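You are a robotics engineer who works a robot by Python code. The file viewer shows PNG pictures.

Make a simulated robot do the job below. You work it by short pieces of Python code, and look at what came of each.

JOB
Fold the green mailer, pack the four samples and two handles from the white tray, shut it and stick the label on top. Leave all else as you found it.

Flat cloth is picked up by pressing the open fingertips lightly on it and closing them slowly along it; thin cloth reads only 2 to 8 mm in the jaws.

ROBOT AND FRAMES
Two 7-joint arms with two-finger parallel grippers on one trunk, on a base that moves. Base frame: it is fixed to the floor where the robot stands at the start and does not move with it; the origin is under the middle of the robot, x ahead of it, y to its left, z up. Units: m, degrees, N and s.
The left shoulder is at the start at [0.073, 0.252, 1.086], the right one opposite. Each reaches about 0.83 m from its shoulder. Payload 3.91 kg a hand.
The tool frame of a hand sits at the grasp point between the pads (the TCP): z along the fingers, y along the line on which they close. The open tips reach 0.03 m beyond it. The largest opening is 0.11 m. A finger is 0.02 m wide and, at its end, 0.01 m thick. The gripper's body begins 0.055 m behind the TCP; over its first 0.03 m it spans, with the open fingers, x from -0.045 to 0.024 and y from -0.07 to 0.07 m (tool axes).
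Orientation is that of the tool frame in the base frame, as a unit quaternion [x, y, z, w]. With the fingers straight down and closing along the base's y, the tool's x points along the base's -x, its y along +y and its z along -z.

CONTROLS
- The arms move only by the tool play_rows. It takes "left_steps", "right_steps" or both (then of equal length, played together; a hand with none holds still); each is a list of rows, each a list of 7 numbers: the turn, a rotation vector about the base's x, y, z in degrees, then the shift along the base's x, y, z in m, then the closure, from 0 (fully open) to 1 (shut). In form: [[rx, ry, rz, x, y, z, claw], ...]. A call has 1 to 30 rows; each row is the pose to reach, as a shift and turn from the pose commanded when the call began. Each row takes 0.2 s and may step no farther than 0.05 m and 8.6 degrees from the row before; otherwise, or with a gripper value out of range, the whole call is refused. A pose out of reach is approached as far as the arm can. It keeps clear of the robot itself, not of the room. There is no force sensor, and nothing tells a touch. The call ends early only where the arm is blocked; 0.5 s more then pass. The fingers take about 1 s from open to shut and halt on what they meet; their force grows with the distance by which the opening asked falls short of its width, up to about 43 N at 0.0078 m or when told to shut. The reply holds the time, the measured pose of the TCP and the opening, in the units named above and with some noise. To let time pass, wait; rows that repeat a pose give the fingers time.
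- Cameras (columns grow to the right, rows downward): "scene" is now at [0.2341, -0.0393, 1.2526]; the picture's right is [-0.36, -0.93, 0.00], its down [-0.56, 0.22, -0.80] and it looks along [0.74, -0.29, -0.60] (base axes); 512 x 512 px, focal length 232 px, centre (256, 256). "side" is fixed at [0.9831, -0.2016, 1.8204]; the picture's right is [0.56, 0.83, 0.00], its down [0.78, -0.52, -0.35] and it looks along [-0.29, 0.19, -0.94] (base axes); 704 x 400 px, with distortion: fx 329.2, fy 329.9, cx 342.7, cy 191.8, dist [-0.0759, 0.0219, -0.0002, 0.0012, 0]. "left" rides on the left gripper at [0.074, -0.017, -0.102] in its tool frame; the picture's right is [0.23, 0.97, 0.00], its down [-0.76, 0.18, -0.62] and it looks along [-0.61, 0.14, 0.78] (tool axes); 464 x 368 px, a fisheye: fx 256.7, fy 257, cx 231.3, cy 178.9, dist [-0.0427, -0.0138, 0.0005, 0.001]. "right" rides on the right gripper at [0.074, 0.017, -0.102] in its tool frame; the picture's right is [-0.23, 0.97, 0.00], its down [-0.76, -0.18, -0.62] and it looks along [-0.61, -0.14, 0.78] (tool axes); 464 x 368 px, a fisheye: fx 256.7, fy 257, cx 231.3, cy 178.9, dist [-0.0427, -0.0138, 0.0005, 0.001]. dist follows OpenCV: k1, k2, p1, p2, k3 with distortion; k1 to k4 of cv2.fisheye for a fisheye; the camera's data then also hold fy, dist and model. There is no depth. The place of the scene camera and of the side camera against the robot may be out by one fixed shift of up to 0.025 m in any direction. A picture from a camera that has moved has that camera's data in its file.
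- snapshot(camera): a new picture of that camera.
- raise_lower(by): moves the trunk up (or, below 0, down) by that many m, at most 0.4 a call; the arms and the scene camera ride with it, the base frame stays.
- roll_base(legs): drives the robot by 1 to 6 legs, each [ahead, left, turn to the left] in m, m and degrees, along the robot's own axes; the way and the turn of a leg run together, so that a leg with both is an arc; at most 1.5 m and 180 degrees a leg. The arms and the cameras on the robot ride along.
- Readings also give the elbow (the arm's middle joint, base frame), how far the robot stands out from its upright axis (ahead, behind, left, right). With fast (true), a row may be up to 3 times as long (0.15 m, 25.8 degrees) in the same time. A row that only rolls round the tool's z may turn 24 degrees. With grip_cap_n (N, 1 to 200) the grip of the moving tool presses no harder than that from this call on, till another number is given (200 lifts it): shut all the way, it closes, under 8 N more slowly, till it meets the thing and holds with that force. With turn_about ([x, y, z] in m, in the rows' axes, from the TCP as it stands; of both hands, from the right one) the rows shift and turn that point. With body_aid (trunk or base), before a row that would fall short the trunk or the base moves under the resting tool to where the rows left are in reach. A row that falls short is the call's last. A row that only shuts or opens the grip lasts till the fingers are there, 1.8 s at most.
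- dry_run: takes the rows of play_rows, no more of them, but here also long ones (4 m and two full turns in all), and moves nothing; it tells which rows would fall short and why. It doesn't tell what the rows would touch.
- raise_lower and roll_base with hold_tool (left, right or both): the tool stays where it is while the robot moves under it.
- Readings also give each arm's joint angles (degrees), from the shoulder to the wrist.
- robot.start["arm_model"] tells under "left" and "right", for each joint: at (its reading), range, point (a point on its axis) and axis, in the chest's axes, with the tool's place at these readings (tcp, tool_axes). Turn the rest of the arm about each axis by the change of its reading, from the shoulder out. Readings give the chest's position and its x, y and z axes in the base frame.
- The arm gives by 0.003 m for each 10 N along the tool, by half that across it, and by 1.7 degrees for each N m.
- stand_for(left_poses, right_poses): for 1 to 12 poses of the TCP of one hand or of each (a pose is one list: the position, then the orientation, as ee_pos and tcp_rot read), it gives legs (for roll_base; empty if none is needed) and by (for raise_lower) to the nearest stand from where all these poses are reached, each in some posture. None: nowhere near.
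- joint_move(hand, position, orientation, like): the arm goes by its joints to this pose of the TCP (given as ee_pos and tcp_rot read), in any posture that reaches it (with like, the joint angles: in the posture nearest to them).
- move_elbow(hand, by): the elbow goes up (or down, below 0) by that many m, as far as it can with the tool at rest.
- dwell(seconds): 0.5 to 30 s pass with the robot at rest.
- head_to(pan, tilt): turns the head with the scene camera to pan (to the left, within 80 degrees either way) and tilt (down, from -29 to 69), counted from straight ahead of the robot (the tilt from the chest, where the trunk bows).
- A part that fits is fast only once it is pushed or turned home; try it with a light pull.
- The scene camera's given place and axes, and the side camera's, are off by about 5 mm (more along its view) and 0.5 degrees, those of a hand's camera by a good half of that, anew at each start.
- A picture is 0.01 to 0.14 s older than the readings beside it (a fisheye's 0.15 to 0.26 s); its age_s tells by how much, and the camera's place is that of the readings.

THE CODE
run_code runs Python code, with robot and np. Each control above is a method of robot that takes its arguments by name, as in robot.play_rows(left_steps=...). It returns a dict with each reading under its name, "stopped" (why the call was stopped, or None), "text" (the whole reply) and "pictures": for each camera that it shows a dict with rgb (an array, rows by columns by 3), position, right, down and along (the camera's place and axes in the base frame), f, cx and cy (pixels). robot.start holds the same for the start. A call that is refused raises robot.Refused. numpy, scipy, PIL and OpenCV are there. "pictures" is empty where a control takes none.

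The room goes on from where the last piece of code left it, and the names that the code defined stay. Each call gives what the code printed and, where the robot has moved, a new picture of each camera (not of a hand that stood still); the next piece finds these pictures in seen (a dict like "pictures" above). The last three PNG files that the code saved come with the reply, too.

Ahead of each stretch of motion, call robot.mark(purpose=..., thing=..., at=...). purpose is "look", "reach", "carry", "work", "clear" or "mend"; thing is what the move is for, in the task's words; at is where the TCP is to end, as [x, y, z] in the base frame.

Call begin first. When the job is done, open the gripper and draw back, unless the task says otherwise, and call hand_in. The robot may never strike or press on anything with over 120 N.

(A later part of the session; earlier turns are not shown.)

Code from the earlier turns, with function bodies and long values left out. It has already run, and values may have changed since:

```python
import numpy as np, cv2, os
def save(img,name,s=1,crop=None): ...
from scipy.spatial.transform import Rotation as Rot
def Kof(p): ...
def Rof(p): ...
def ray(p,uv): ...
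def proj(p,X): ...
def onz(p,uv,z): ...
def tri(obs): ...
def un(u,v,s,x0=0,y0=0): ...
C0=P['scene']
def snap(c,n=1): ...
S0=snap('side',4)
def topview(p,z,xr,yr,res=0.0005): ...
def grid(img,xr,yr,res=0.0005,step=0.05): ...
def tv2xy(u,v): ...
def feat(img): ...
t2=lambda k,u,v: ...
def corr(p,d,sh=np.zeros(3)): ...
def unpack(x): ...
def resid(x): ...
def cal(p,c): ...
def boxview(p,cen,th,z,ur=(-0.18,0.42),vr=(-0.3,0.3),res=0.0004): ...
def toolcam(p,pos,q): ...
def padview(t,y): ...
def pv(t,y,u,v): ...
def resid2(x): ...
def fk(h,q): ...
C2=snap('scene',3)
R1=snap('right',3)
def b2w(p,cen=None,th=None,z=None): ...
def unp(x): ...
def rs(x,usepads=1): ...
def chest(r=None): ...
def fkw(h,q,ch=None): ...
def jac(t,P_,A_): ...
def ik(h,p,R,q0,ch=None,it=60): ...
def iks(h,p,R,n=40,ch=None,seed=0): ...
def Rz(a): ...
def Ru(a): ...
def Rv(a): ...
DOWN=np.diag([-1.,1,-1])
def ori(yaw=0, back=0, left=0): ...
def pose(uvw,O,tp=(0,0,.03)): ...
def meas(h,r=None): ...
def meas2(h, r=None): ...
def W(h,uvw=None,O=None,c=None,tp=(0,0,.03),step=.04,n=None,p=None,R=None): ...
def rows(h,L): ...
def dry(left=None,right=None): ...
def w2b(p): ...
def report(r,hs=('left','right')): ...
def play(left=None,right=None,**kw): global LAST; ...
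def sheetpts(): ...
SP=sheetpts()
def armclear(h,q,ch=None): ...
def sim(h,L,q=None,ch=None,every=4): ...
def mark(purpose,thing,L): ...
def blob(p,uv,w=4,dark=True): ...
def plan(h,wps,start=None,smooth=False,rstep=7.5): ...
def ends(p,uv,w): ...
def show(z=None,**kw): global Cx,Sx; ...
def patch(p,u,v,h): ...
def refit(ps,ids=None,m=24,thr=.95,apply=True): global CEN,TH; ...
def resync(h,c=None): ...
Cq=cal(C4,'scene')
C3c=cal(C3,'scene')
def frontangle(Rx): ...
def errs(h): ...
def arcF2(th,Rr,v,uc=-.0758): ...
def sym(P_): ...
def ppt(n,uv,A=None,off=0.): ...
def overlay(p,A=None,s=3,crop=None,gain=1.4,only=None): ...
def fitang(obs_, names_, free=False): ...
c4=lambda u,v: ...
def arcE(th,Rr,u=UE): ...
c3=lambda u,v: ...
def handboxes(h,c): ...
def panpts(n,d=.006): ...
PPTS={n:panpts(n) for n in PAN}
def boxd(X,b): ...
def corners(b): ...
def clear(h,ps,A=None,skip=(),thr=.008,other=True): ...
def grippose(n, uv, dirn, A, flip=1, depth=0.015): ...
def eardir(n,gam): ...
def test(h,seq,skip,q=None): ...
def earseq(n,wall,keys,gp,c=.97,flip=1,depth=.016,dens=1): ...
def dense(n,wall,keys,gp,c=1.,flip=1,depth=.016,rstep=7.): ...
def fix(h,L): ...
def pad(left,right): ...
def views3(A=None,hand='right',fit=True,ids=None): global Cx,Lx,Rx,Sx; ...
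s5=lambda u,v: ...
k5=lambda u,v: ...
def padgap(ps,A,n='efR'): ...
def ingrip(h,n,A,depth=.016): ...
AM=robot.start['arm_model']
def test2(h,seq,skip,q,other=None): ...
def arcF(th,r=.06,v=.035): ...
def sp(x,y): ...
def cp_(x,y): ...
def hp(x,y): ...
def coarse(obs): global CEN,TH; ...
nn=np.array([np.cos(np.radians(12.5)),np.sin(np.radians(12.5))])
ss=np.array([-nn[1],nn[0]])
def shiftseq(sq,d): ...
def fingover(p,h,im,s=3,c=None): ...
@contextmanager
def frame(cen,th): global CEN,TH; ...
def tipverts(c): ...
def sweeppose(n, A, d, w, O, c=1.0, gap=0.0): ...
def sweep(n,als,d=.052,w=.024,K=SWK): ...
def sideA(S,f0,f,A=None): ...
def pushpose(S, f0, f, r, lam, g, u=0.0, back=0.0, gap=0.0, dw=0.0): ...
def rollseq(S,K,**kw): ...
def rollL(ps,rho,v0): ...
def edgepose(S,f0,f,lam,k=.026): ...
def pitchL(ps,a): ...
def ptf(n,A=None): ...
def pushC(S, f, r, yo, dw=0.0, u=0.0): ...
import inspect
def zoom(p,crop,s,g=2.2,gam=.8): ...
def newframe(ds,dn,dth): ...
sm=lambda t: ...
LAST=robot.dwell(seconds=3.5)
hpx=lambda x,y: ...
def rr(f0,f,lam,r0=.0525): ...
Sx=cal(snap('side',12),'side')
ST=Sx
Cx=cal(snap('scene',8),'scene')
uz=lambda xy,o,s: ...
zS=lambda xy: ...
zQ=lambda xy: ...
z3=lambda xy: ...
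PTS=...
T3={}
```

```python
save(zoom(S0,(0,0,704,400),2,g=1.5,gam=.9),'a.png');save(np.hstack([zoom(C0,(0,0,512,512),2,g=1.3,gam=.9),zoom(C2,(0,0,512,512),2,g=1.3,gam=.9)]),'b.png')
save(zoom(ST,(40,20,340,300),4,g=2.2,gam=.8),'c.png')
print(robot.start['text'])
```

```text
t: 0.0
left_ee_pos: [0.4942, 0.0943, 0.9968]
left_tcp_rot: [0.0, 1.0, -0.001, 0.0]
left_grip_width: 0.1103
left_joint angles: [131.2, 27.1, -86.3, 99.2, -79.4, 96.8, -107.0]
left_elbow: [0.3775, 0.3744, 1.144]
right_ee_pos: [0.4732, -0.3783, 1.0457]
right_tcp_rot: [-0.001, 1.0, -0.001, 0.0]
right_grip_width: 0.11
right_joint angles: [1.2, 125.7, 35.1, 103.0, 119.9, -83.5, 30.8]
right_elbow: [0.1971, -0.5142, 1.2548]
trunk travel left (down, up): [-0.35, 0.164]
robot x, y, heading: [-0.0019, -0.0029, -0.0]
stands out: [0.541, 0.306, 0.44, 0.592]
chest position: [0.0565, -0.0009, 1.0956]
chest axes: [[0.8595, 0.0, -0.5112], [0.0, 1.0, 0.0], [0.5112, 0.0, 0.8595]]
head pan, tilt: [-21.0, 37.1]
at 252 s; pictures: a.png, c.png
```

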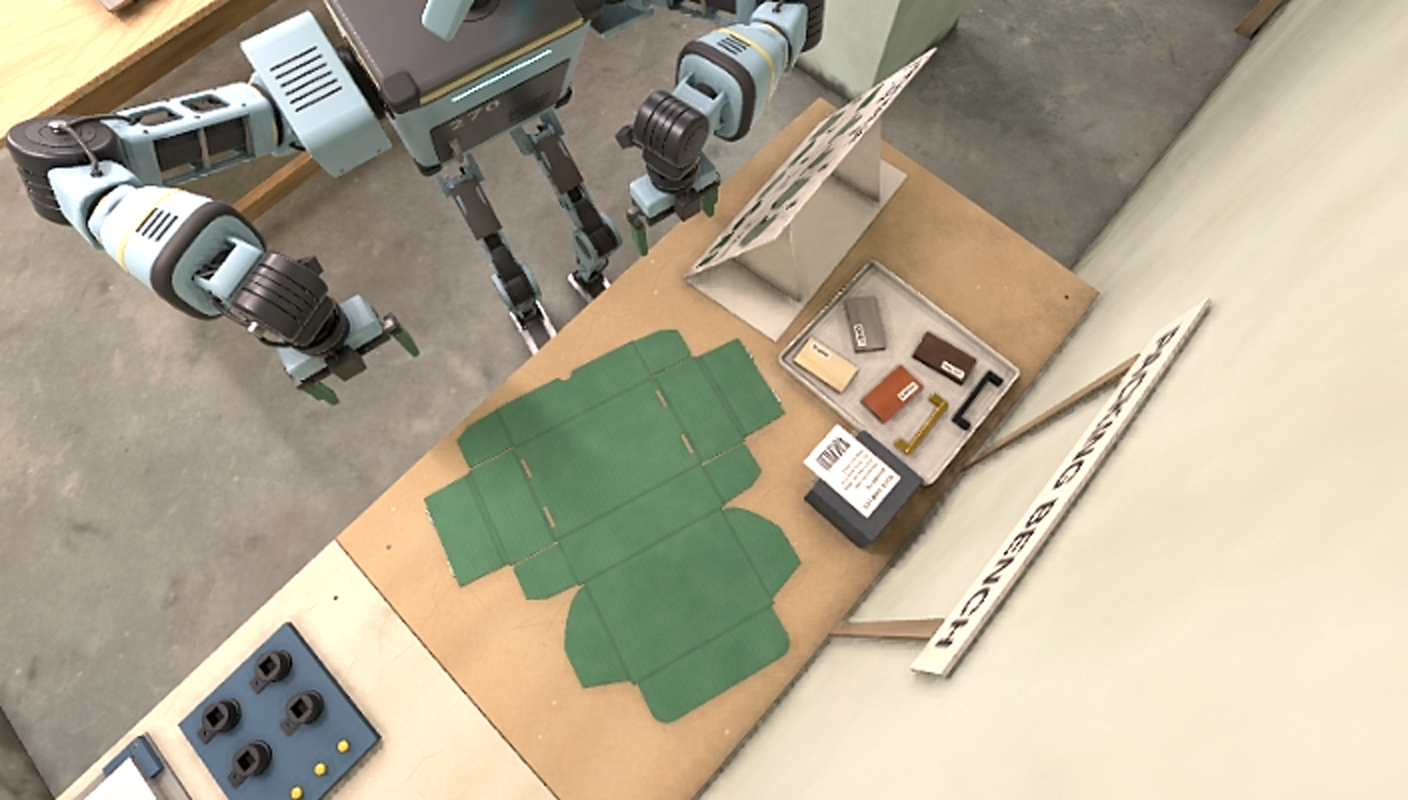

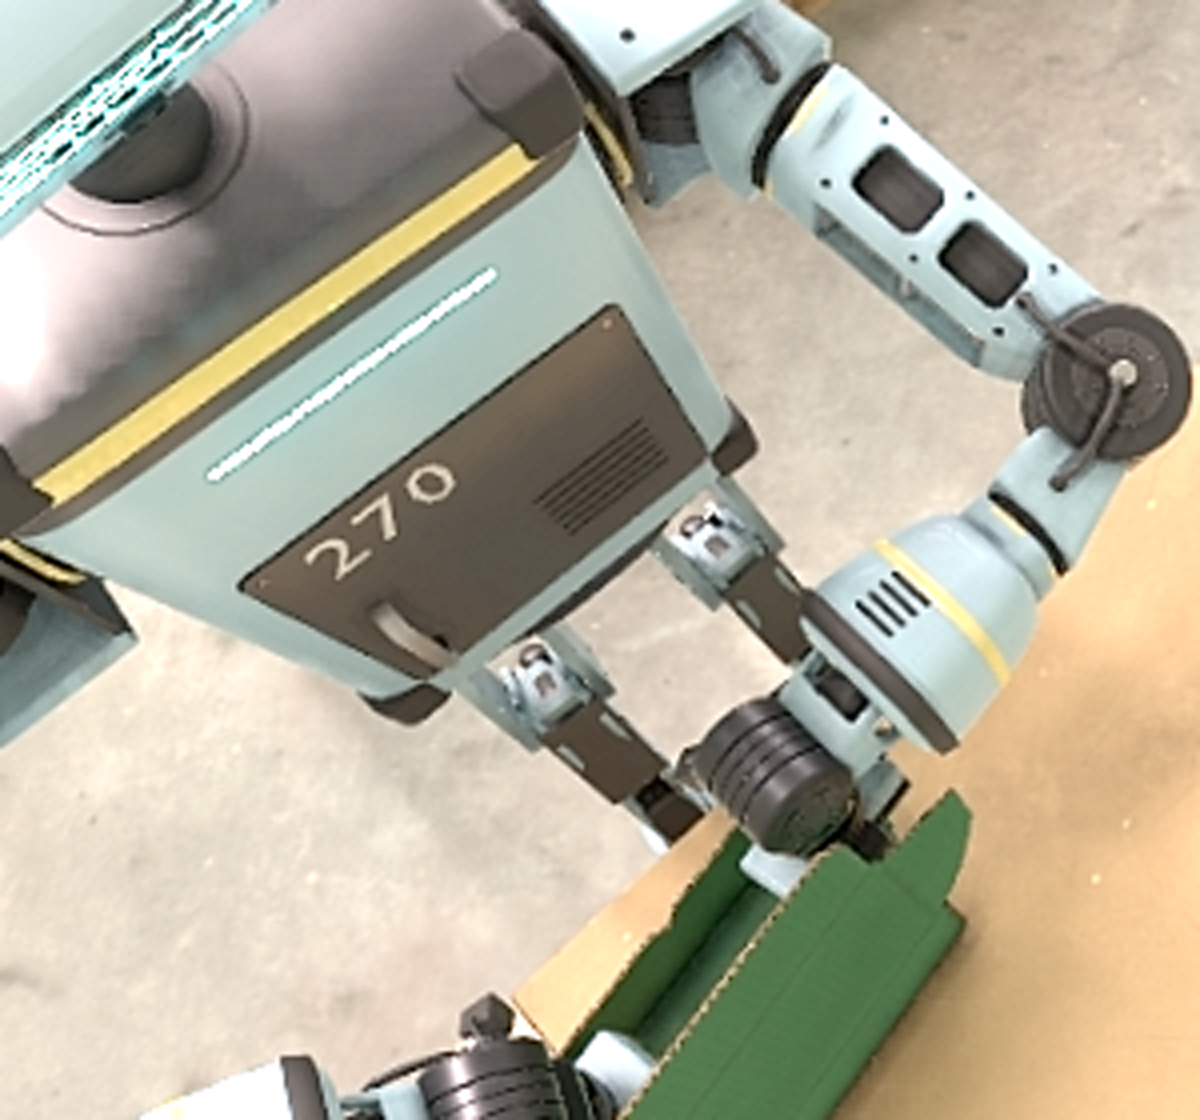

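```python
def inchest(p,r):
    c=np.array(r['chest position']);A=np.array(r['chest axes']).T;q=dict(p)
    q['position']=A.T@(np.array(p['position'])-c)
    for k in('right','down','along'): q[k]=A.T@np.array(p[k])
    return q
Sa=inchest(cal(S0,'side'),robot.start);Sb=inchest(ST,LAST);c,Ac=chest()
for nme,a,b in [('low L',(570,98),(755,450)),('low R',(425,172),(410,722)),('top R',(408,110),(35,500)),('panel R low',(445,158),(425,678)),('panel L low',(558,88),(705,458)),('knee R',(455,190),(540,690))]:
    X,res=tri([(Sa,uz(a,(0,0),2)),(Sb,uz(b,(40,20),4))]);Xw=c+Ac@X;print(nme,X.round(3),res,'world n,s,z',(Xw[:2]@nn[:2]).round(3),(Xw[:2]@ss[:2]).round(3),Xw[2].round(3))
print(c[:2]@nn[:2],c[:2]@ss[:2])
def ns(n,s,z): return np.r_[n*nn[:2]+s*ss[:2],z]
def qof(R): return Rot.from_matrix(R).as_quat().tolist()
RB=Rz(12.5)
P1=[[*ns(.998,.136,.87),*qof(RB@ori(90,back=35))],[*ns(.925,.158,.875),*qof(RB@ori(9,back=30))],[*ns(.794,.018,.875),*qof(RB@ori(6))],[*ns(.62,-.3,.875),*qof(RB@ori(0))]]
P1=[[float(v) for v in p] for p in P1]
print(robot.stand_for(left_poses=P1)['text']);print(robot.stand_for(right_poses=P1)['text'])
```

```text
low L [ 0.112  0.167 -0.323] [0.0037, 0.0037] world n,s,z 0.264 -0.268 0.913
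low R [ 0.106 -0.165 -0.335] [0.0032, 0.0032] world n,s,z 0.24 -0.599 0.903
top R [ 0.108 -0.146  0.081] [0.0059, 0.0059] world n,s,z 0.32 -0.583 1.311
panel R low [ 0.117 -0.123 -0.267] [0.0052, 0.0052] world n,s,z 0.266 -0.557 0.968
panel L low [ 0.097  0.139 -0.296] [0.0141, 0.0141] world n,s,z 0.253 -0.295 0.943
knee R [ 0.131 -0.109 -0.422] [0.022, 0.022] world n,s,z 0.252 -0.543 0.813
0.20580216608004975 -0.43188104662830434
legs: [[0.15, 0.15, 0.0]]
by: -0.1
legs: [[0.075, 0.525, 0.0], [0.0, 0.0, 15.0]]
by: -0.1
at 252 s; pictures: scene, side
```

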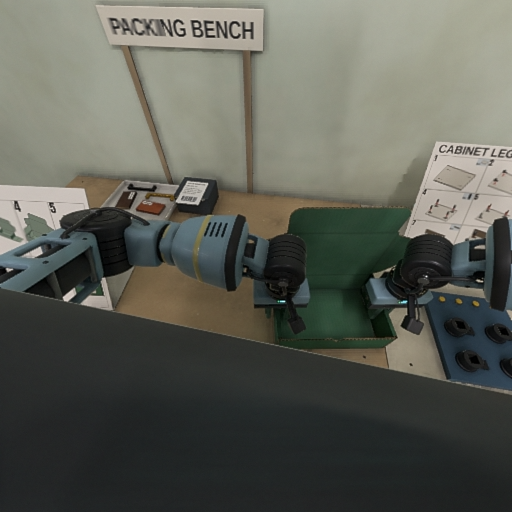

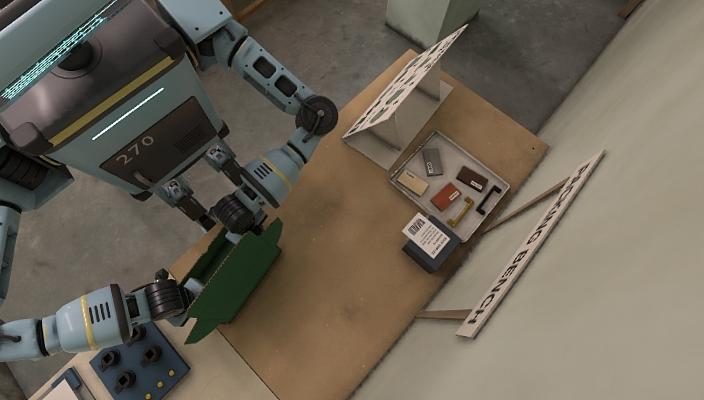

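```python
for nme,b in [('knee R',(540,690)),('knee L',(715,550)),('ankle R',(665,815))]:
    print(nme,[(z,(onz(ST,uz(b,(40,20),4),z)[0][:2]@nn[:2]).round(3)) for z in(.1,.2,.3,.4,.5,.6,.7,.8)])
S0c=cal(S0,'side')
for nme,a in [('knee R',(462,190)),('ankle R',(515,285)),('foot R',(545,345)),('knee L',(538,140))]:
    print('start',nme,[(z,onz(S0c,uz(a,(0,0),2),z)[0][:2].round(2).tolist()) for z in(0.03,.1,.3,.45,.6)])
save(zoom(C0,(0,0,512,512),2,g=1.6,gam=.8),'a.png');save(zoom(C2,(0,0,512,512),2,g=1.6,gam=.8),'b.png');save(zoom(R1,(0,0,464,368),2,g=1.6,gam=.8),'c.png')
```

```text
knee R [(0.1, np.float64(-0.237)), (0.2, np.float64(-0.171)), (0.3, np.float64(-0.104)), (0.4, np.float64(-0.038)), (0.5, np.float64(0.029)), (0.6, np.float64(0.095)), (0.7, np.float64(0.162)), (0.8, np.float64(0.228))]
knee L [(0.1, np.float64(-0.221)), (0.2, np.float64(-0.156)), (0.3, np.float64(-0.09)), (0.4, np.float64(-0.025)), (0.5, np.float64(0.041)), (0.6, np.float64(0.107)), (0.7, np.float64(0.172)), (0.8, np.float64(0.238))]
ankle R [(0.1, np.float64(0.04)), (0.2, np.float64(0.09)), (0.3, np.float64(0.141)), (0.4, np.float64(0.191)), (0.5, np.float64(0.242)), (0.6, np.float64(0.292)), (0.7, np.float64(0.342)), (0.8, np.float64(0.393))]
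start knee R [(0.03, [-0.57, -0.06]), (0.1, [-0.51, -0.07]), (0.3, [-0.33, -0.09]), (0.45, [-0.21, -0.1]), (0.6, [-0.08, -0.11])]
start ankle R [(0.03, [-0.15, -0.09]), (0.1, [-0.11, -0.09]), (0.3, [0.02, -0.11]), (0.45, [0.11, -0.12]), (0.6, [0.21, -0.13])]
start foot R [(0.03, [0.08, -0.11]), (0.1, [0.11, -0.12]), (0.3, [0.21, -0.13]), (0.45, [0.29, -0.14]), (0.6, [0.36, -0.14])]
start knee L [(0.03, [-0.6, 0.25]), (0.1, [-0.54, 0.23]), (0.3, [-0.36, 0.18]), (0.45, [-0.23, 0.14]), (0.6, [-0.1, 0.1])]
at 252 s; pictures: a.png, b.png, c.png
```

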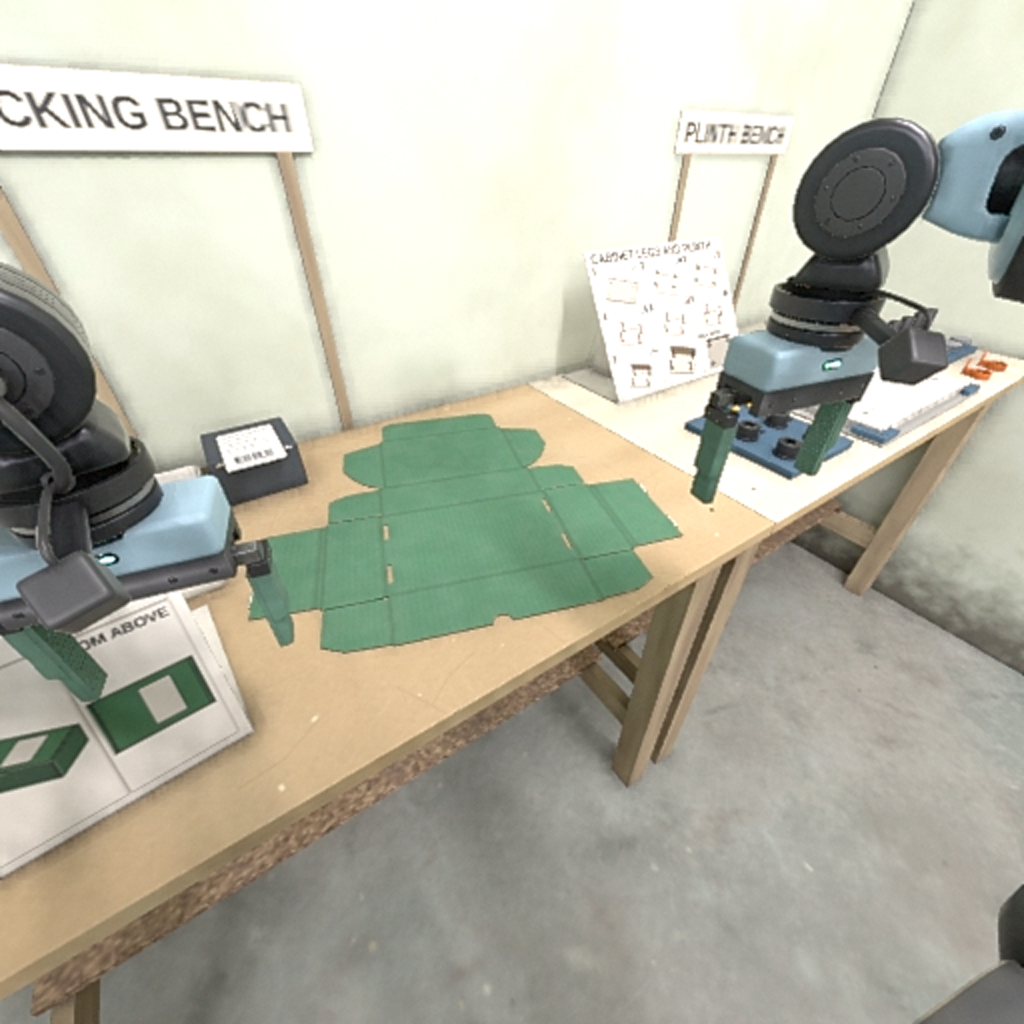

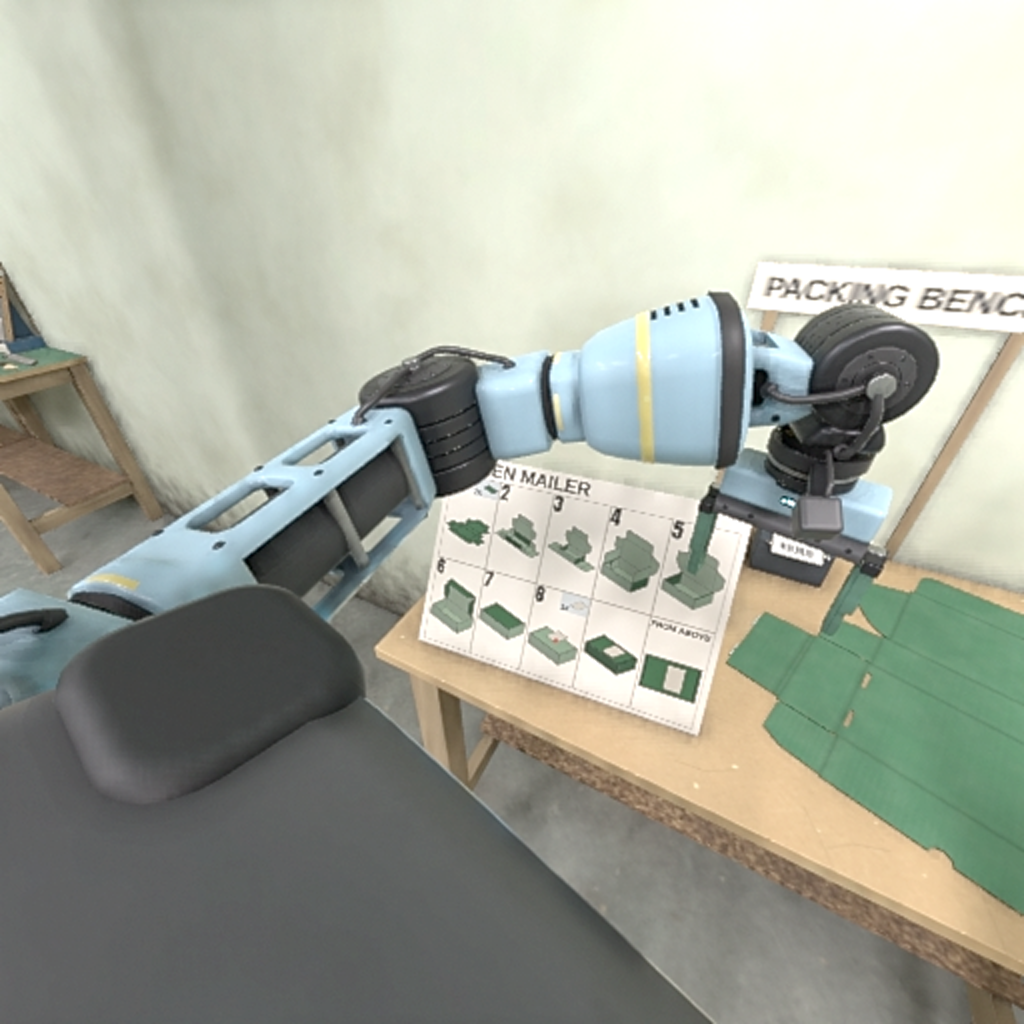

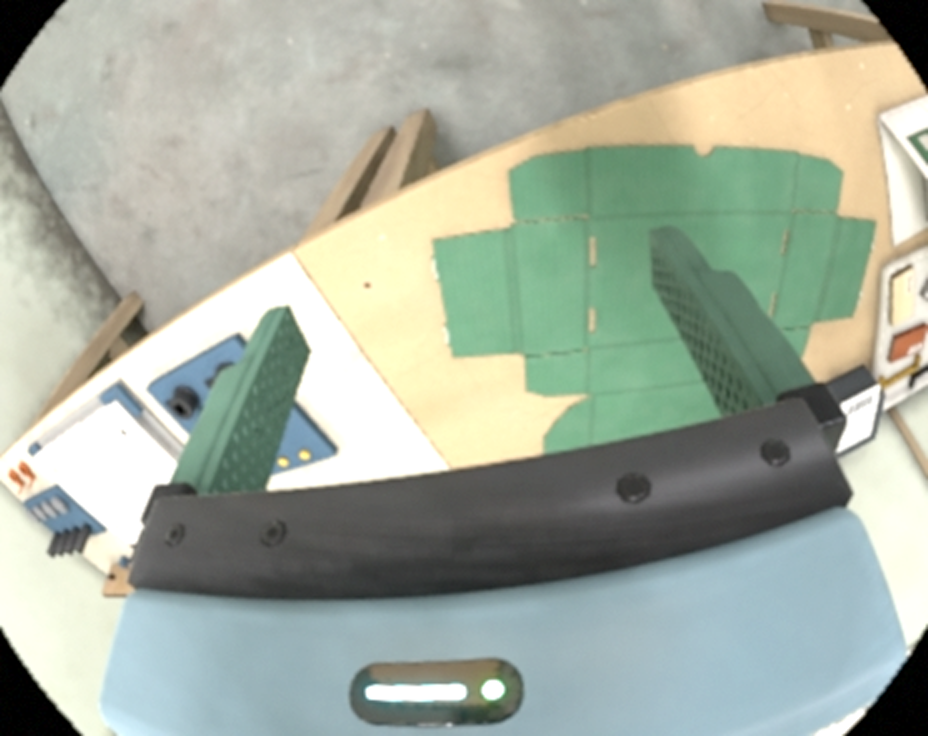

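```python
print([(onz(ST,np.array(p,float),.84)[0][:2]@np.c_[nn[:2],ss[:2]]).round(3) for p in [(482,232),(416,313)]])
def chestat(n,s,hd,down):
    # hd: world heading; down: trunk below its top
    pit=np.interp(down,[.014,.064,.114,.164],[10.6,18.5,25,30.7]);x=np.interp(down,[.014,.064,.114,.164],[-.0065,.018,.039,.058]);z=1.265-down*1.03
    return ns(n,s,z)+Rz(hd)@[x,0,0],Rz(hd)@Rot.from_euler('y',pit,degrees=True).as_matrix()
print(chestat(.214,-.435,9.9,.014),chest())
TORSO=np.array([(-.15,.115),(-.17,.17),(-.335,.09)]);DISP=np.array([(.868,1.012),(-.168,-.048),(.84,.918)])
NS=np.c_[np.r_[nn[:2],0],np.r_[ss[:2],0],[0,0,1]]
def armpts(h,q,ch=None):
    t,R,P_,_=fkw(h,q,ch);a=np.linspace(0,1,8)[:,None]
    return np.vstack([P_[1]+a*(P_[3]-P_[1]),P_[3]+a*(P_[5]-P_[3])]),np.r_[np.full(8,.055),[.058,.05,.05,.058,.065,.065,.05,.05]],t,R
def room(h,q,c=.5,ch=None,box=True,A=None):
    X,r,t,R=armpts(h,q,ch);c0,A0=chest() if ch is None else ch;B=handboxes(h,c)
    H=np.vstack([np.array([[x,y,z] for x in b[0] for y in np.linspace(*b[1],3) for z in np.linspace(*b[2],3)]) for b in B.values()])@R.T+t
    Y=np.vstack([X,H]);rr_=np.r_[r,np.zeros(len(H))];o={}
    o['sheet']=(np.linalg.norm(Y[:,None]-SP[None],axis=2).min(1)-rr_).min()
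    o['wall']=(1.053-Y@NS[:,0]-rr_).min();o['disp']=(boxd(Y@NS,DISP)-rr_).min()
    o['torso']=(boxd((Y[5:]-c0)@A0,TORSO)-rr_[5:]).min()
    if box:
        Z=np.vstack([b2w(ppt(n,PPTS[n][::3],A)) for n in('lid','tuck','dustL','dustR')]);o['lid']=(np.linalg.norm(X[:,None]-Z[None],axis=2).min(1)-r).min()
    return {k:round(float(v),3) for k,v in o.items()}
def swivel(h,p,R,q,ch,dz):
    q,e=ik(h,p,R,q,ch);z0=fkw(h,q,ch)[2][3][2];rg=np.array(AM[h]['range'])
    for _ in range(200):
        t,Rc,P_,A_=fkw(h,q,ch);J=jac(t,P_,A_);nv=np.linalg.svd(J)[2][-1]
        g=fkw(h,q+.1*nv,ch)[2][3][2]-P_[3][2];need=z0+dz-P_[3][2]
        if abs(need)<.004 or abs(g)<2e-5: break
        q2=q+2*nv*np.sign(g*need)
        if (q2<rg[:,0]+3).any() or (q2>rg[:,1]-3).any(): break
        q,e=ik(h,p,R,q2,ch)
    return q
def gp(n,s,z,yaw,lean,side=0,c=.4):
    R=Rz(12.5+yaw)@Ru(-side)@Rv(-lean)@DOWN;return [ns(n,s,z)-R@[0,0,.03],R,c]
G={'maple':gp(.794,.018,.847,6,8),'grey':gp(.796,.118,.847,-42,8),'cherry':gp(.9,.051,.847,84,8),'walnut':gp(.925,.158,.847,9,15),'brass':gp(.972,.046,.845,90,8,c=.75),'black':gp(.998,.136,.845,90,18,8,c=.75)}
q0=np.array([125,40,-90,90,-80,60,-100.])
for st in [(.345,-.33,2.5,.114),(.345,-.33,2.5,.064),(.345,-.26,5,.114),(.345,-.40,2.5,.114)]:
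    ch=chestat(*st);print(st,'shoulder',(fkw('left',q0,ch)[2][1]@NS).round(3))
    for k,(p,R,c) in G.items():
        q,e=ik('left',p,R,q0,ch,it=200);q=swivel('left',p,R,q,ch,.3);q,e=ik('left',p,R,q,ch)
        print('  ',k,q.round(0),'%.3f'%e,'elb',(fkw('left',q,ch)[2][3]@NS).round(2),room('left',q,c,ch,box=False))
```

```text
[array([1.052, 0.044]), array([ 1.05 , -0.275])]
(array([ 0.2967, -0.3795,  1.2506]), array([[ 0.9683, -0.1719,  0.1812],
       [ 0.169 ,  0.9851,  0.0316],
       [-0.184 ,  0.    ,  0.9829]])) (array([ 0.2944, -0.3771,  1.2515]), array([[ 0.9684, -0.1716,  0.1811],
       [ 0.1687,  0.9852,  0.0315],
       [-0.1838,  0.    ,  0.983 ]]))
(0.345, -0.33, 2.5, 0.114) shoulder [ 0.445 -0.092  1.139]
   maple [ 152.   85. -143.  126. -104.   71. -121.] 0.000 elb [0.55 0.22 1.15] {'sheet': -0.047, 'wall': 0.219, 'disp': 0.059, 'torso': 0.233}
   grey [   7.  119.  -23.  122.  -99.   30. -172.] 0.061 elb [0.57 0.19 1.27] {'sheet': -0.025, 'wall': 0.218, 'disp': 0.112, 'torso': 0.239}
   cherry [ 144.   61. -143.   96.  -86.   66.  -57.] 0.000 elb [0.66 0.16 1.2 ] {'sheet': 0.042, 'wall': 0.089, 'disp': 0.033, 'torso': 0.229}
   walnut [ 147.   78. -143.   90.  -92.   56. -149.] 0.000 elb [0.59 0.21 1.17] {'sheet': -0.011, 'wall': 0.1, 'disp': 0.137, 'torso': 0.257}
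   brass [ 137.   48. -143.   75.  -72.   64.  -63.] 0.000 elb [0.71 0.1  1.2 ] {'sheet': 0.035, 'wall': 0.018, 'disp': 0.031, 'torso': 0.198}
   black [ 135.   52. -143.   72.  -87.   60.  -61.] 0.000 elb [0.7  0.12 1.19] {'sheet': 0.029, 'wall': 0.003, 'disp': 0.049, 'torso': 0.209}
(0.345, -0.33, 2.5, 0.064) shoulder [ 0.425 -0.088  1.193]
   maple [ 134.   77. -144.  119. -107.   58. -118.] 0.000 elb [0.58 0.21 1.21] {'sheet': -0.027, 'wall': 0.219, 'disp': 0.059, 'torso': 0.255}
   grey [ 139.   87. -147.  115. -109.   60. -172.] 0.109 elb [0.52 0.23 1.19] {'sheet': -0.049, 'wall': 0.22, 'disp': 0.106, 'torso': 0.264}
   cherry [ 128.   55. -143.   88.  -84.   58.  -58.] 0.000 elb [0.67 0.14 1.24] {'sheet': 0.067, 'wall': 0.089, 'disp': 0.033, 'torso': 0.217}
   walnut [ 129.   70. -143.   83.  -86.   45. -150.] 0.000 elb [0.61 0.19 1.22] {'sheet': 0.025, 'wall': 0.1, 'disp': 0.137, 'torso': 0.246}
   brass [ 121.   42. -144.   65.  -67.   58.  -67.] 0.000 elb [0.72 0.07 1.23] {'sheet': 0.065, 'wall': 0.018, 'disp': 0.031, 'torso': 0.188}
   black [ 119.   46. -144.   61.  -80.   54.  -64.] 0.000 elb [0.71 0.09 1.21] {'sheet': 0.055, 'wall': 0.003, 'disp': 0.049, 'torso': 0.197}
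(0.345, -0.26, 5, 0.114) shoulder [ 0.435 -0.018  1.139]
   maple [ 147.   64. -143.  127. -102.   61. -105.] 0.000 elb [0.62 0.25 1.21] {'sheet': -0.012, 'wall': 0.219, 'disp': 0.059, 'torso': 0.196}
   grey [ 156.   84. -147.  123. -100.   67. -172.] 0.105 elb [0.53 0.3  1.15] {'sheet': -0.051, 'wall': 0.217, 'disp': 0.129, 'torso': 0.262}
   cherry [ 142.   47. -143.   97.  -80.   62.  -48.] 0.000 elb [0.69 0.18 1.23] {'sheet': 0.054, 'wall': 0.089, 'disp': 0.033, 'torso': 0.195}
   walnut [ 145.   67. -143.   96.  -92.   52. -135.] 0.000 elb [0.61 0.26 1.19] {'sheet': 0.016, 'wall': 0.1, 'disp': 0.137, 'torso': 0.24}
   brass [ 136.   36. -144.   75.  -66.   62.  -56.] 0.000 elb [0.73 0.12 1.22] {'sheet': 0.04, 'wall': 0.018, 'disp': 0.031, 'torso': 0.167}
   black [ 134.   42. -143.   74.  -84.   60.  -53.] 0.000 elb [0.71 0.15 1.2 ] {'sheet': 0.033, 'wall': 0.003, 'disp': 0.049, 'torso': 0.182}
(0.345, -0.4, 2.5, 0.114) shoulder [ 0.445 -0.162  1.139]
   maple [  -7.  144.  -26.  120.  -53.   12. -155.] 0.000 elb [0.64 0.01 1.35] {'sheet': 0.013, 'wall': 0.219, 'disp': 0.059, 'torso': 0.193}
   grey [ -17.  147.  -42.  102. -146.  -31. -113.] 0.000 elb [ 0.67 -0.    1.32] {'sheet': 0.029, 'wall': 0.205, 'disp': 0.142, 'torso': 0.185}
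   cherry [ 145.   68. -144.   91.  -87.   68.  -68.] 0.000 elb [0.63 0.11 1.19] {'sheet': 0.021, 'wall': 0.089, 'disp': 0.033, 'torso': 0.243}
   walnut [ 147.   80. -143.   79.  -85.   56. -164.] 0.000 elb [0.58 0.14 1.16] {'sheet': -0.017, 'wall': 0.1, 'disp': 0.137, 'torso': 0.259}
   brass [ 136.   53. -143.   69.  -72.   65.  -73.] 0.000 elb [0.69 0.05 1.19] {'sheet': 0.03, 'wall': 0.018, 'disp': 0.031, 'torso': 0.211}
   black [ 133.   56. -143.   62.  -83.   58.  -73.] 0.000 elb [0.69 0.06 1.18] {'sheet': 0.02, 'wall': 0.003, 'disp': 0.049, 'torso': 0.217}
at 252 s; pictures: none, as the robot has not moved
```

```python
G={'maple':gp(.794,.018,.847,6,0),'grey':gp(.796,.118,.847,138,10),'cherry':gp(.9,.051,.847,84,8),'walnut':gp(.925,.158,.847,9,15),'brass':gp(.972,.046,.845,90,8,c=.75),'black':gp(.998,.136,.845,90,18,9,c=.75)}
G['grey2']=gp(.796,.118,.847,-42,-10)
qr=np.array(LAST['right_joint angles'],float)
def follow(h,q,ch,p0,R0,p1,R1,n=12):
    for p,R,c in plan(h,[W(h,p=p1,R=R1,n=n)],start=[p0,R0,0]): q,e=ik(h,p,R,q,ch)
    return q,e
for hr,sb,dn in [(25,-.02,.014),(35,-.03,.014),(45,-.05,.014),(35,-.10,.014),(35,.04,.014),(35,-.03,.064)]:
    nb=.414-(.05*np.cos(np.radians(hr))+.167*np.sin(np.radians(hr)));ch=chestat(nb,sb,12.5+hr,dn)
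    p0,R0,_,_=fkw('right',qr,ch);print((hr,sb,dn),'nb %.3f'%nb,'shoulder',(fkw('right',qr,ch)[2][1]@NS).round(3))
    for k,(p,R,c) in G.items():
        q,e=follow('right',qr,ch,p0,R0,p,R)
        print('  ',k,q.round(0),'%.3f'%e,'elb',(fkw('right',q,ch)[2][3]@NS).round(2),room('right',q,c,ch,box=False))
```

```text
(25, -0.02, 0.014) nb 0.298 shoulder [ 0.417 -0.243  1.247]
   maple [  99.   30. -119.   91.  -92.   60.  -99.] 0.000 elb [ 0.75 -0.24  1.22] {'sheet': 0.064, 'wall': 0.204, 'disp': 0.048, 'torso': 0.164}
   grey [ 113.   10. -147.  100. -121.   22. -172.] 0.126 elb [ 0.73 -0.14  1.29] {'sheet': -0.009, 'wall': 0.255, 'disp': 0.084, 'torso': 0.116}
   cherry [ 115.   21. -147.   80.  -82.   33. -172.] 0.114 elb [ 0.74 -0.21  1.3 ] {'sheet': 0.123, 'wall': 0.082, 'disp': 0.027, 'torso': 0.142}
   walnut [  90.    1. -114.   36.  -91.   58. -123.] 0.000 elb [ 0.7  -0.08  1.17] {'sheet': 0.044, 'wall': 0.1, 'disp': 0.137, 'torso': 0.102}
   brass [ 112.   14. -147.   78.  -84.   22. -172.] 0.146 elb [ 0.74 -0.16  1.29] {'sheet': 0.086, 'wall': 0.113, 'disp': 0.03, 'torso': 0.127}
   black [ 109.   11. -147.   61.  -86.   16. -172.] 0.130 elb [ 0.74 -0.15  1.27] {'sheet': 0.114, 'wall': 0.028, 'disp': 0.053, 'torso': 0.122}
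   grey2 [  94.   17. -113.   70.  -78.   60.  -64.] 0.000 elb [ 0.74 -0.17  1.2 ] {'sheet': 0.061, 'wall': 0.152, 'disp': 0.113, 'torso': 0.137}
(35, -0.03, 0.014) nb 0.277 shoulder [ 0.433 -0.229  1.247]
   maple [ 101.   42. -122.   96.  -94.   58.  -96.] 0.000 elb [ 0.77 -0.24  1.23] {'sheet': 0.064, 'wall': 0.202, 'disp': 0.047, 'torso': 0.19}
   grey [ 112.   22. -147.  103. -122.   25. -172.] 0.121 elb [ 0.75 -0.14  1.29] {'sheet': -0.003, 'wall': 0.243, 'disp': 0.085, 'torso': 0.145}
   cherry [ 115.   34. -147.   84.  -85.   35. -172.] 0.084 elb [ 0.76 -0.21  1.29] {'sheet': 0.124, 'wall': 0.088, 'disp': 0.042, 'torso': 0.171}
   walnut [  93.   16. -116.   49.  -92.   57. -114.] 0.000 elb [ 0.73 -0.1   1.19] {'sheet': 0.072, 'wall': 0.1, 'disp': 0.137, 'torso': 0.134}
   brass [ 116.   34. -147.   78.  -91.   29. -172.] 0.144 elb [ 0.76 -0.21  1.3 ] {'sheet': 0.15, 'wall': 0.04, 'disp': 0.054, 'torso': 0.172}
   black [ 102.   29. -128.   67. -104.   27. -172.] 0.135 elb [ 0.76 -0.17  1.24] {'sheet': 0.115, 'wall': 0.047, 'disp': 0.058, 'torso': 0.164}
   grey2 [  95.   30. -115.   77.  -78.   57.  -60.] 0.000 elb [ 0.76 -0.17  1.21] {'sheet': 0.07, 'wall': 0.152, 'disp': 0.113, 'torso': 0.165}
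(45, -0.05, 0.014) nb 0.261 shoulder [ 0.448 -0.219  1.247]
   maple [ 102.   53. -124.  100.  -96.   57.  -92.] 0.000 elb [ 0.78 -0.24  1.24] {'sheet': 0.064, 'wall': 0.198, 'disp': 0.047, 'torso': 0.213}
   grey [ 112.   33. -147.  105. -123.   28. -172.] 0.116 elb [ 0.77 -0.14  1.28] {'sheet': 0.004, 'wall': 0.225, 'disp': 0.085, 'torso': 0.172}
   cherry [ 117.   43. -147.   88.  -84.   33. -172.] 0.052 elb [ 0.78 -0.19  1.3 ] {'sheet': 0.117, 'wall': 0.103, 'disp': 0.054, 'torso': 0.191}
   walnut [  95.   28. -119.   58.  -93.   55. -108.] 0.000 elb [ 0.76 -0.1   1.2 ] {'sheet': 0.087, 'wall': 0.1, 'disp': 0.137, 'torso': 0.162}
   brass [ 109.   49. -127.   84. -100.   37. -172.] 0.222 elb [ 0.78 -0.22  1.27] {'sheet': 0.132, 'wall': 0.072, 'disp': 0.073, 'torso': 0.203}
   black [ 111.   34. -147.   70.  -91.   18. -172.] 0.085 elb [ 0.77 -0.14  1.27] {'sheet': 0.128, 'wall': 0.038, 'disp': 0.06, 'torso': 0.175}
   grey2 [  97.   41. -117.   82.  -79.   54.  -57.] 0.000 elb [ 0.78 -0.17  1.22] {'sheet': 0.078, 'wall': 0.152, 'disp': 0.113, 'torso': 0.189}
(35, -0.1, 0.014) nb 0.277 shoulder [ 0.433 -0.299  1.247]
   maple [  98.   31. -119.   85.  -89.   60.  -96.] 0.000 elb [ 0.76 -0.25  1.22] {'sheet': 0.064, 'wall': 0.203, 'disp': 0.047, 'torso': 0.166}
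   grey [ 112.   13. -147.   95. -116.   22. -172.] 0.130 elb [ 0.73 -0.16  1.29] {'sheet': -0.001, 'wall': 0.253, 'disp': 0.077, 'torso': 0.125}
   cherry [ 108.   28. -136.   75.  -85.   41. -172.] 0.086 elb [ 0.76 -0.24  1.26] {'sheet': 0.125, 'wall': 0.09, 'disp': 0.038, 'torso': 0.16}
   walnut [  85.   -5. -111.   11.  -85.   60. -133.] 0.009 elb [ 0.66 -0.07  1.15] {'sheet': 0.006, 'wall': 0.106, 'disp': 0.131, 'torso': 0.089}
   brass [ 100.   33. -124.   74. -103.   43. -172.] 0.134 elb [ 0.76 -0.26  1.23] {'sheet': 0.13, 'wall': 0.075, 'disp': 0.024, 'torso': 0.171}
   black [ 106.   16. -147.   58.  -87.   20. -172.] 0.113 elb [ 0.74 -0.17  1.25] {'sheet': 0.114, 'wall': 0.037, 'disp': 0.022, 'torso': 0.135}
   grey2 [  93.   18. -112.   60.  -74.   60.  -64.] 0.000 elb [ 0.74 -0.18  1.19] {'sheet': 0.06, 'wall': 0.152, 'disp': 0.113, 'torso': 0.138}
(35, 0.04, 0.014) nb 0.277 shoulder [ 0.433 -0.159  1.247]
   maple [ 103.   53. -125.  104.  -98.   57.  -98.] 0.000 elb [ 0.76 -0.24  1.24] {'sheet': 0.064, 'wall': 0.204, 'disp': 0.047, 'torso': 0.213}
   grey [ 112.   31. -147.  110. -128.   29. -172.] 0.120 elb [ 0.76 -0.12  1.28] {'sheet': -0.001, 'wall': 0.232, 'disp': 0.097, 'torso': 0.166}
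   cherry [ 110.   49. -130.   94. -101.   42. -172.] 0.170 elb [ 0.76 -0.22  1.27] {'sheet': 0.109, 'wall': 0.103, 'disp': 0.062, 'torso': 0.205}
   walnut [  96.   29. -119.   67.  -97.   54. -108.] 0.000 elb [ 0.76 -0.1   1.21] {'sheet': 0.089, 'wall': 0.1, 'disp': 0.137, 'torso': 0.162}
   brass [ 129.   30. -147.   89.  -84.   12. -172.] 0.218 elb [ 0.74 -0.13  1.36] {'sheet': 0.145, 'wall': 0.1, 'disp': 0.184, 'torso': 0.155}
   black [ 109.   32. -147.   77.  -98.   17. -172.] 0.148 elb [ 0.76 -0.13  1.26] {'sheet': 0.106, 'wall': 0.065, 'disp': 0.039, 'torso': 0.171}
   grey2 [  97.   41. -118.   89.  -82.   55.  -60.] 0.000 elb [ 0.77 -0.17  1.22] {'sheet': 0.073, 'wall': 0.152, 'disp': 0.113, 'torso': 0.189}
(35, -0.03, 0.064) nb 0.277 shoulder [ 0.452 -0.215  1.193]
   maple [ 114.   47. -119.  106.  -94.   65.  -92.] 0.000 elb [ 0.78 -0.26  1.2 ] {'sheet': 0.064, 'wall': 0.197, 'disp': 0.047, 'torso': 0.199}
   grey [ 128.   23. -147.  112. -117.   28. -172.] 0.118 elb [ 0.77 -0.13  1.28] {'sheet': -0.001, 'wall': 0.229, 'disp': 0.089, 'torso': 0.136}
   cherry [ 129.   39. -144.   93.  -85.   42. -172.] 0.070 elb [ 0.78 -0.23  1.26] {'sheet': 0.127, 'wall': 0.092, 'disp': 0.041, 'torso': 0.177}
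   walnut [ 108.   23. -115.   66.  -95.   62. -106.] 0.000 elb [ 0.77 -0.12  1.18] {'sheet': 0.092, 'wall': 0.1, 'disp': 0.137, 'torso': 0.145}
   brass [ 119.   46. -127.   89. -104.   47. -172.] 0.134 elb [ 0.78 -0.26  1.22] {'sheet': 0.144, 'wall': 0.055, 'disp': 0.029, 'torso': 0.196}
   black [ 117.   34. -132.   78. -102.   31. -172.] 0.116 elb [ 0.78 -0.18  1.21] {'sheet': 0.123, 'wall': 0.05, 'disp': 0.033, 'torso': 0.167}
   grey2 [ 109.   35. -113.   89.  -80.   61.  -54.] 0.000 elb [ 0.79 -0.19  1.18] {'sheet': 0.08, 'wall': 0.152, 'disp': 0.113, 'torso': 0.172}
at 252 s; pictures: none, as the robot has not moved
```

```python
G={'maple':gp(.794,.018,.847,6,0),'grey':gp(.796,.118,.847,-42,0),'cherry':gp(.9,.051,.847,-96,0),'walnut':gp(.925,.158,.847,9,10),'brass':gp(.972,.046,.845,-90,0,c=.75),'black':gp(.998,.136,.845,-90,0,-10,c=.75)}
print((G['black'][1][:,2]@NS).round(2))
FP=(ns(.74,-.53,0)[:2],2.5)
for hr,sb,dn in [(35,.04,.064),(35,.04,.114),(45,.02,.064),(45,.02,.114),(45,.07,.064),(55,.02,.064),(55,.0,.114)]:
  with frame(*FP):
    nb=.414-(.05*np.cos(np.radians(hr))+.167*np.sin(np.radians(hr)));ch=chestat(nb,sb,12.5+hr,dn)
    p0,R0,_,_=fkw('right',qr,ch);print((hr,sb,dn),'nb %.3f'%nb,'shoulder',(fkw('right',qr,ch)[2][1]@NS).round(3))
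    GG=dict(G);GG['putL']=[*pose((.005,.065,.006),ori(0,back=0)),.5];GG['putR']=[*pose((.005,-.065,.006),ori(0,back=0)),.5]
    for k,(p,R,c) in GG.items():
        q,e=follow('right',qr,ch,p0,R0,p,R)
        print('  ',k,q.round(0),'%.3f'%e,'elb',(fkw('right',q,ch)[2][3]@NS).round(2),room('right',q,c,ch))
```

```text
4, 0.114) nb 0.277 shoulder [ 0.469 -0.134  1.139]
   maple [ 127.   65. -118.  121.  -95.   73.  -95.] 0.000 elb [ 0.77 -0.28  1.16] {'sheet': 0.064, 'wall': 0.201, 'disp': 0.047, 'torso': 0.218, 'lid': 0.115}
   grey [ 123.   47. -113.  109.  -91.   72.  -42.] 0.000 elb [ 0.8  -0.18  1.16] {'sheet': 0.067, 'wall': 0.186, 'disp': 0.129, 'torso': 0.194, 'lid': 0.177}
   cherry [ 124.   55. -115.   96.  -87.   72.  -10.] 0.000 elb [ 0.79 -0.22  1.16] {'sheet': 0.134, 'wall': 0.088, 'disp': 0.052, 'torso': 0.213, 'lid': 0.142}
   walnut [ 122.   39. -114.   85.  -93.   68. -107.] 0.000 elb [ 0.8  -0.13  1.16] {'sheet': 0.087, 'wall': 0.091, 'disp': 0.138, 'torso': 0.174, 'lid': 0.217}
   brass [ 122.   50. -115.   77.  -81.   72.  -31.] 0.000 elb [ 0.8  -0.19  1.16] {'sheet': 0.121, 'wall': 0.018, 'disp': 0.048, 'torso': 0.201, 'lid': 0.162}
   black [ 119.   37. -112.   68.  -89.   69.  -23.] 0.000 elb [ 0.8  -0.12  1.15] {'sheet': 0.078, 'wall': 0.007, 'disp': 0.131, 'torso': 0.17, 'lid': 0.224}
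   putL [ 120.  133. -103.  103.  -96.   82. -164.] 0.000 elb [ 0.45 -0.47  1.11] {'sheet': 0.178, 'wall': 0.239, 'disp': 0.254, 'torso': 0.215, 'lid': 0.022}
   putR [ 114.  134. -105.   87.  -94.   75. -172.] 0.058 elb [ 0.45 -0.47  1.13] {'sheet': 0.178, 'wall': 0.257, 'disp': 0.357, 'torso': 0.213, 'lid': 0.031}
(45, 0.02, 0.064) nb 0.261 shoulder [ 0.465 -0.132  1.193]
   maple [ 118.   72. -124.  118. -100.   66.  -94.] 0.000 elb [ 0.77 -0.26  1.2 ] {'sheet': 0.064, 'wall': 0.2, 'disp': 0.047, 'torso': 0.248, 'lid': 0.145}
   grey [ 113.   55. -118.  106.  -95.   66.  -42.] 0.000 elb [ 0.8  -0.16  1.2 ] {'sheet': 0.067, 'wall': 0.186, 'disp': 0.129, 'torso': 0.215, 'lid': 0.207}
   cherry [ 113.   63. -119.   92.  -88.   66.  -11.] 0.000 elb [ 0.79 -0.21  1.19] {'sheet': 0.133, 'wall': 0.088, 'disp': 0.052, 'torso': 0.231, 'lid': 0.174}
   walnut [ 112.   46. -119.   81.  -94.   61. -106.] 0.000 elb [ 0.8  -0.11  1.19] {'sheet': 0.1, 'wall': 0.091, 'disp': 0.138, 'torso': 0.197, 'lid': 0.246}
   brass [ 111.   57. -119.   72.  -80.   65.  -32.] 0.000 elb [ 0.8  -0.18  1.19] {'sheet': 0.128, 'wall': 0.018, 'disp': 0.048, 'torso': 0.22, 'lid': 0.194}
   black [ 108.   44. -115.   63.  -88.   62.  -24.] 0.000 elb [ 0.8  -0.1   1.18] {'sheet': 0.087, 'wall': 0.007, 'disp': 0.133, 'torso': 0.193, 'lid': 0.251}
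   putL [ 110.  139. -112.   99.  -95.   70. -164.] 0.000 elb [ 0.47 -0.47  1.17] {'sheet': 0.203, 'wall': 0.239, 'disp': 0.254, 'torso': 0.197, 'lid': 0.022}
   putR [ 110.  143. -115.   82.  -96.   67. -172.] 0.075 elb [ 0.45 -0.47  1.17] {'sheet': 0.203, 'wall': 0.277, 'disp': 0.38, 'torso': 0.186, 'lid': 0.05}
(45, 0.02, 0.114) nb 0.261 shoulder [ 0.479 -0.118  1.139]
   maple [ 129.   79. -119.  125.  -97.   76.  -95.] 0.000 elb [ 0.77 -0.28  1.15] {'sheet': 0.064, 'wall': 0.2, 'disp': 0.047, 'torso': 0.225, 'lid': 0.103}
   grey [ 124.   60. -115.  114.  -92.   73.  -40.] 0.000 elb [ 0.81 -0.18  1.16] {'sheet': 0.07, 'wall': 0.186, 'disp': 0.129, 'torso': 0.224, 'lid': 0.174}
   cherry [ 125.   69. -116.  100.  -89.   74.   -9.] 0.000 elb [ 0.79 -0.23  1.15] {'sheet': 0.125, 'wall': 0.088, 'disp': 0.052, 'torso': 0.241, 'lid': 0.134}
   walnut [ 124.   52. -116.   90.  -94.   68. -104.] 0.000 elb [ 0.81 -0.13  1.16] {'sheet': 0.082, 'wall': 0.091, 'disp': 0.138, 'torso': 0.206, 'lid': 0.214}
   brass [ 124.   63. -117.   81.  -83.   73.  -29.] 0.000 elb [ 0.8  -0.2   1.15] {'sheet': 0.112, 'wall': 0.018, 'disp': 0.048, 'torso': 0.231, 'lid': 0.155}
   black [ 121.   50. -114.   73.  -90.   69.  -21.] 0.000 elb [ 0.81 -0.12  1.15] {'sheet': 0.075, 'wall': 0.007, 'disp': 0.131, 'torso': 0.203, 'lid': 0.218}
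   putL [ 113.  144. -103.  102.  -91.   76. -167.] 0.000 elb [ 0.46 -0.45  1.14] {'sheet': 0.161, 'wall': 0.239, 'disp': 0.254, 'torso': 0.185, 'lid': 0.022}
   putR [ 111.  145. -108.   87.  -92.   71. -172.] 0.072 elb [ 0.45 -0.45  1.15] {'sheet': 0.161, 'wall': 0.265, 'disp': 0.362, 'torso': 0.179, 'lid': 0.041}
(45, 0.07, 0.064) nb 0.261 shoulder [ 0.465 -0.082  1.193]
   maple [ 119.   82. -126.  121. -102.   68. -100.] 0.000 elb [ 0.75 -0.26  1.19] {'sheet': 0.064, 'wall': 0.204, 'disp': 0.047, 'torso': 0.246, 'lid': 0.151}
   grey [ 114.   64. -120.  112.  -98.   66.  -43.] 0.000 elb [ 0.79 -0.16  1.19] {'sheet': 0.064, 'wall': 0.186, 'disp': 0.129, 'torso': 0.232, 'lid': 0.208}
   cherry [ 114.   71. -119.   96.  -91.   66.  -14.] 0.000 elb [ 0.78 -0.2   1.19] {'sheet': 0.123, 'wall': 0.088, 'disp': 0.052, 'torso': 0.245, 'lid': 0.181}
   walnut [ 114.   55. -121.   89.  -97.   61. -107.] 0.000 elb [ 0.8  -0.11  1.2 ] {'sheet': 0.084, 'wall': 0.091, 'disp': 0.138, 'torso': 0.214, 'lid': 0.251}
   brass [ 113.   64. -120.   77.  -82.   65.  -35.] 0.000 elb [ 0.79 -0.17  1.19] {'sheet': 0.107, 'wall': 0.018, 'disp': 0.048, 'torso': 0.234, 'lid': 0.203}
   black [ 109.   52. -116.   71.  -91.   62.  -24.] 0.000 elb [ 0.8  -0.1   1.18] {'sheet': 0.073, 'wall': 0.007, 'disp': 0.133, 'torso': 0.21, 'lid': 0.255}
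   putL [ 107.  138. -112.   90.  -90.   67. -172.] 0.006 elb [ 0.48 -0.42  1.19] {'sheet': 0.181, 'wall': 0.239, 'disp': 0.25, 'torso': 0.201, 'lid': 0.023}
   putR [ 108.  141. -118.   76.  -95.   63. -172.] 0.109 elb [ 0.45 -0.42  1.18] {'sheet': 0.181, 'wall': 0.286, 'disp': 0.372, 'torso': 0.19, 'lid': 0.066}
(55, 0.02, 0.064) nb 0.249 shoulder [ 0.476 -0.094  1.193]
   maple [ 120.   91. -126.  123. -104.   70.  -97.] 0.000 elb [ 0.76 -0.27  1.18] {'sheet': 0.064, 'wall': 0.203, 'disp': 0.047, 'torso': 0.254, 'lid': 0.136}
   grey [ 115.   72. -121.  113.  -98.   67.  -41.] 0.000 elb [ 0.8  -0.16  1.19] {'sheet': 0.069, 'wall': 0.186, 'disp': 0.129, 'torso': 0.247, 'lid': 0.204}
   cherry [ 116.   80. -120.   98.  -92.   67.  -11.] 0.000 elb [ 0.79 -0.21  1.19] {'sheet': 0.126, 'wall': 0.088, 'disp': 0.052, 'torso': 0.258, 'lid': 0.169}
   walnut [ 115.   63. -122.   90.  -97.   61. -104.] 0.000 elb [ 0.81 -0.12  1.2 ] {'sheet': 0.089, 'wall': 0.091, 'disp': 0.138, 'torso': 0.232, 'lid': 0.246}
   brass [ 114.   74. -121.   79.  -83.   66.  -32.] 0.000 elb [ 0.8  -0.18  1.19] {'sheet': 0.113, 'wall': 0.018, 'disp': 0.048, 'torso': 0.251, 'lid': 0.192}
   black [ 110.   61. -117.   73.  -91.   62.  -21.] 0.000 elb [ 0.81 -0.1   1.18] {'sheet': 0.08, 'wall': 0.007, 'disp': 0.133, 'torso': 0.228, 'lid': 0.248}
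   putL [ 100.  147. -116.   93.  -83.   59. -172.] 0.001 elb [ 0.49 -0.43  1.22] {'sheet': 0.177, 'wall': 0.239, 'disp': 0.253, 'torso': 0.173, 'lid': 0.022}
   putR [  99.  147. -120.   83.  -87.   55. -172.] 0.073 elb [ 0.49 -0.43  1.22] {'sheet': 0.177, 'wall': 0.254, 'disp': 0.332, 'torso': 0.173, 'lid': 0.032}
(55, 0.0, 0.114) nb 0.249 shoulder [ 0.488 -0.098  1.139]
   maple [ 130.   94. -119.  128.  -99.   80.  -96.] 0.000 elb [ 0.77 -0.28  1.13] {'sheet': 0.064, 'wall': 0.202, 'disp': 0.047, 'torso': 0.234, 'lid': 0.09}
   grey [ 126.   74. -116.  118.  -95.   75.  -39.] 0.000 elb [ 0.81 -0.18  1.15] {'sheet': 0.07, 'wall': 0.183, 'disp': 0.129, 'torso': 0.25, 'lid': 0.166}
   cherry [ 126.   83. -115.  103.  -92.   76.   -9.] 0.000 elb [ 0.79 -0.23  1.14] {'sheet': 0.113, 'wall': 0.088, 'disp': 0.052, 'torso': 0.261, 'lid': 0.124}
   walnut [ 126.   66. -118.   95.  -97.   69. -103.] 0.000 elb [ 0.82 -0.13  1.16] {'sheet': 0.075, 'wall': 0.091, 'disp': 0.136, 'torso': 0.236, 'lid': 0.209}
   brass [ 126.   78. -116.   86.  -86.   75.  -28.] 0.000 elb [ 0.81 -0.2   1.14] {'sheet': 0.101, 'wall': 0.018, 'disp': 0.048, 'torso': 0.255, 'lid': 0.147}
   black [ 122.   64. -115.   79.  -93.   69.  -19.] 0.000 elb [ 0.82 -0.13  1.15] {'sheet': 0.069, 'wall': 0.007, 'disp': 0.13, 'torso': 0.233, 'lid': 0.213}
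   putL [  89.  147. -112.  100.  -72.   52. -172.] 0.011 elb [ 0.52 -0.41  1.25] {'sheet': 0.145, 'wall': 0.232, 'disp': 0.247, 'torso': 0.174, 'lid': 0.018}
   putR [  96.  147. -116.   86.  -81.   56. -172.] 0.078 elb [ 0.51 -0.42  1.21] {'sheet': 0.145, 'wall': 0.237, 'disp': 0.328, 'torso': 0.173, 'lid': 0.016}
at 252 s; pictures: none, as the robot has not moved
```

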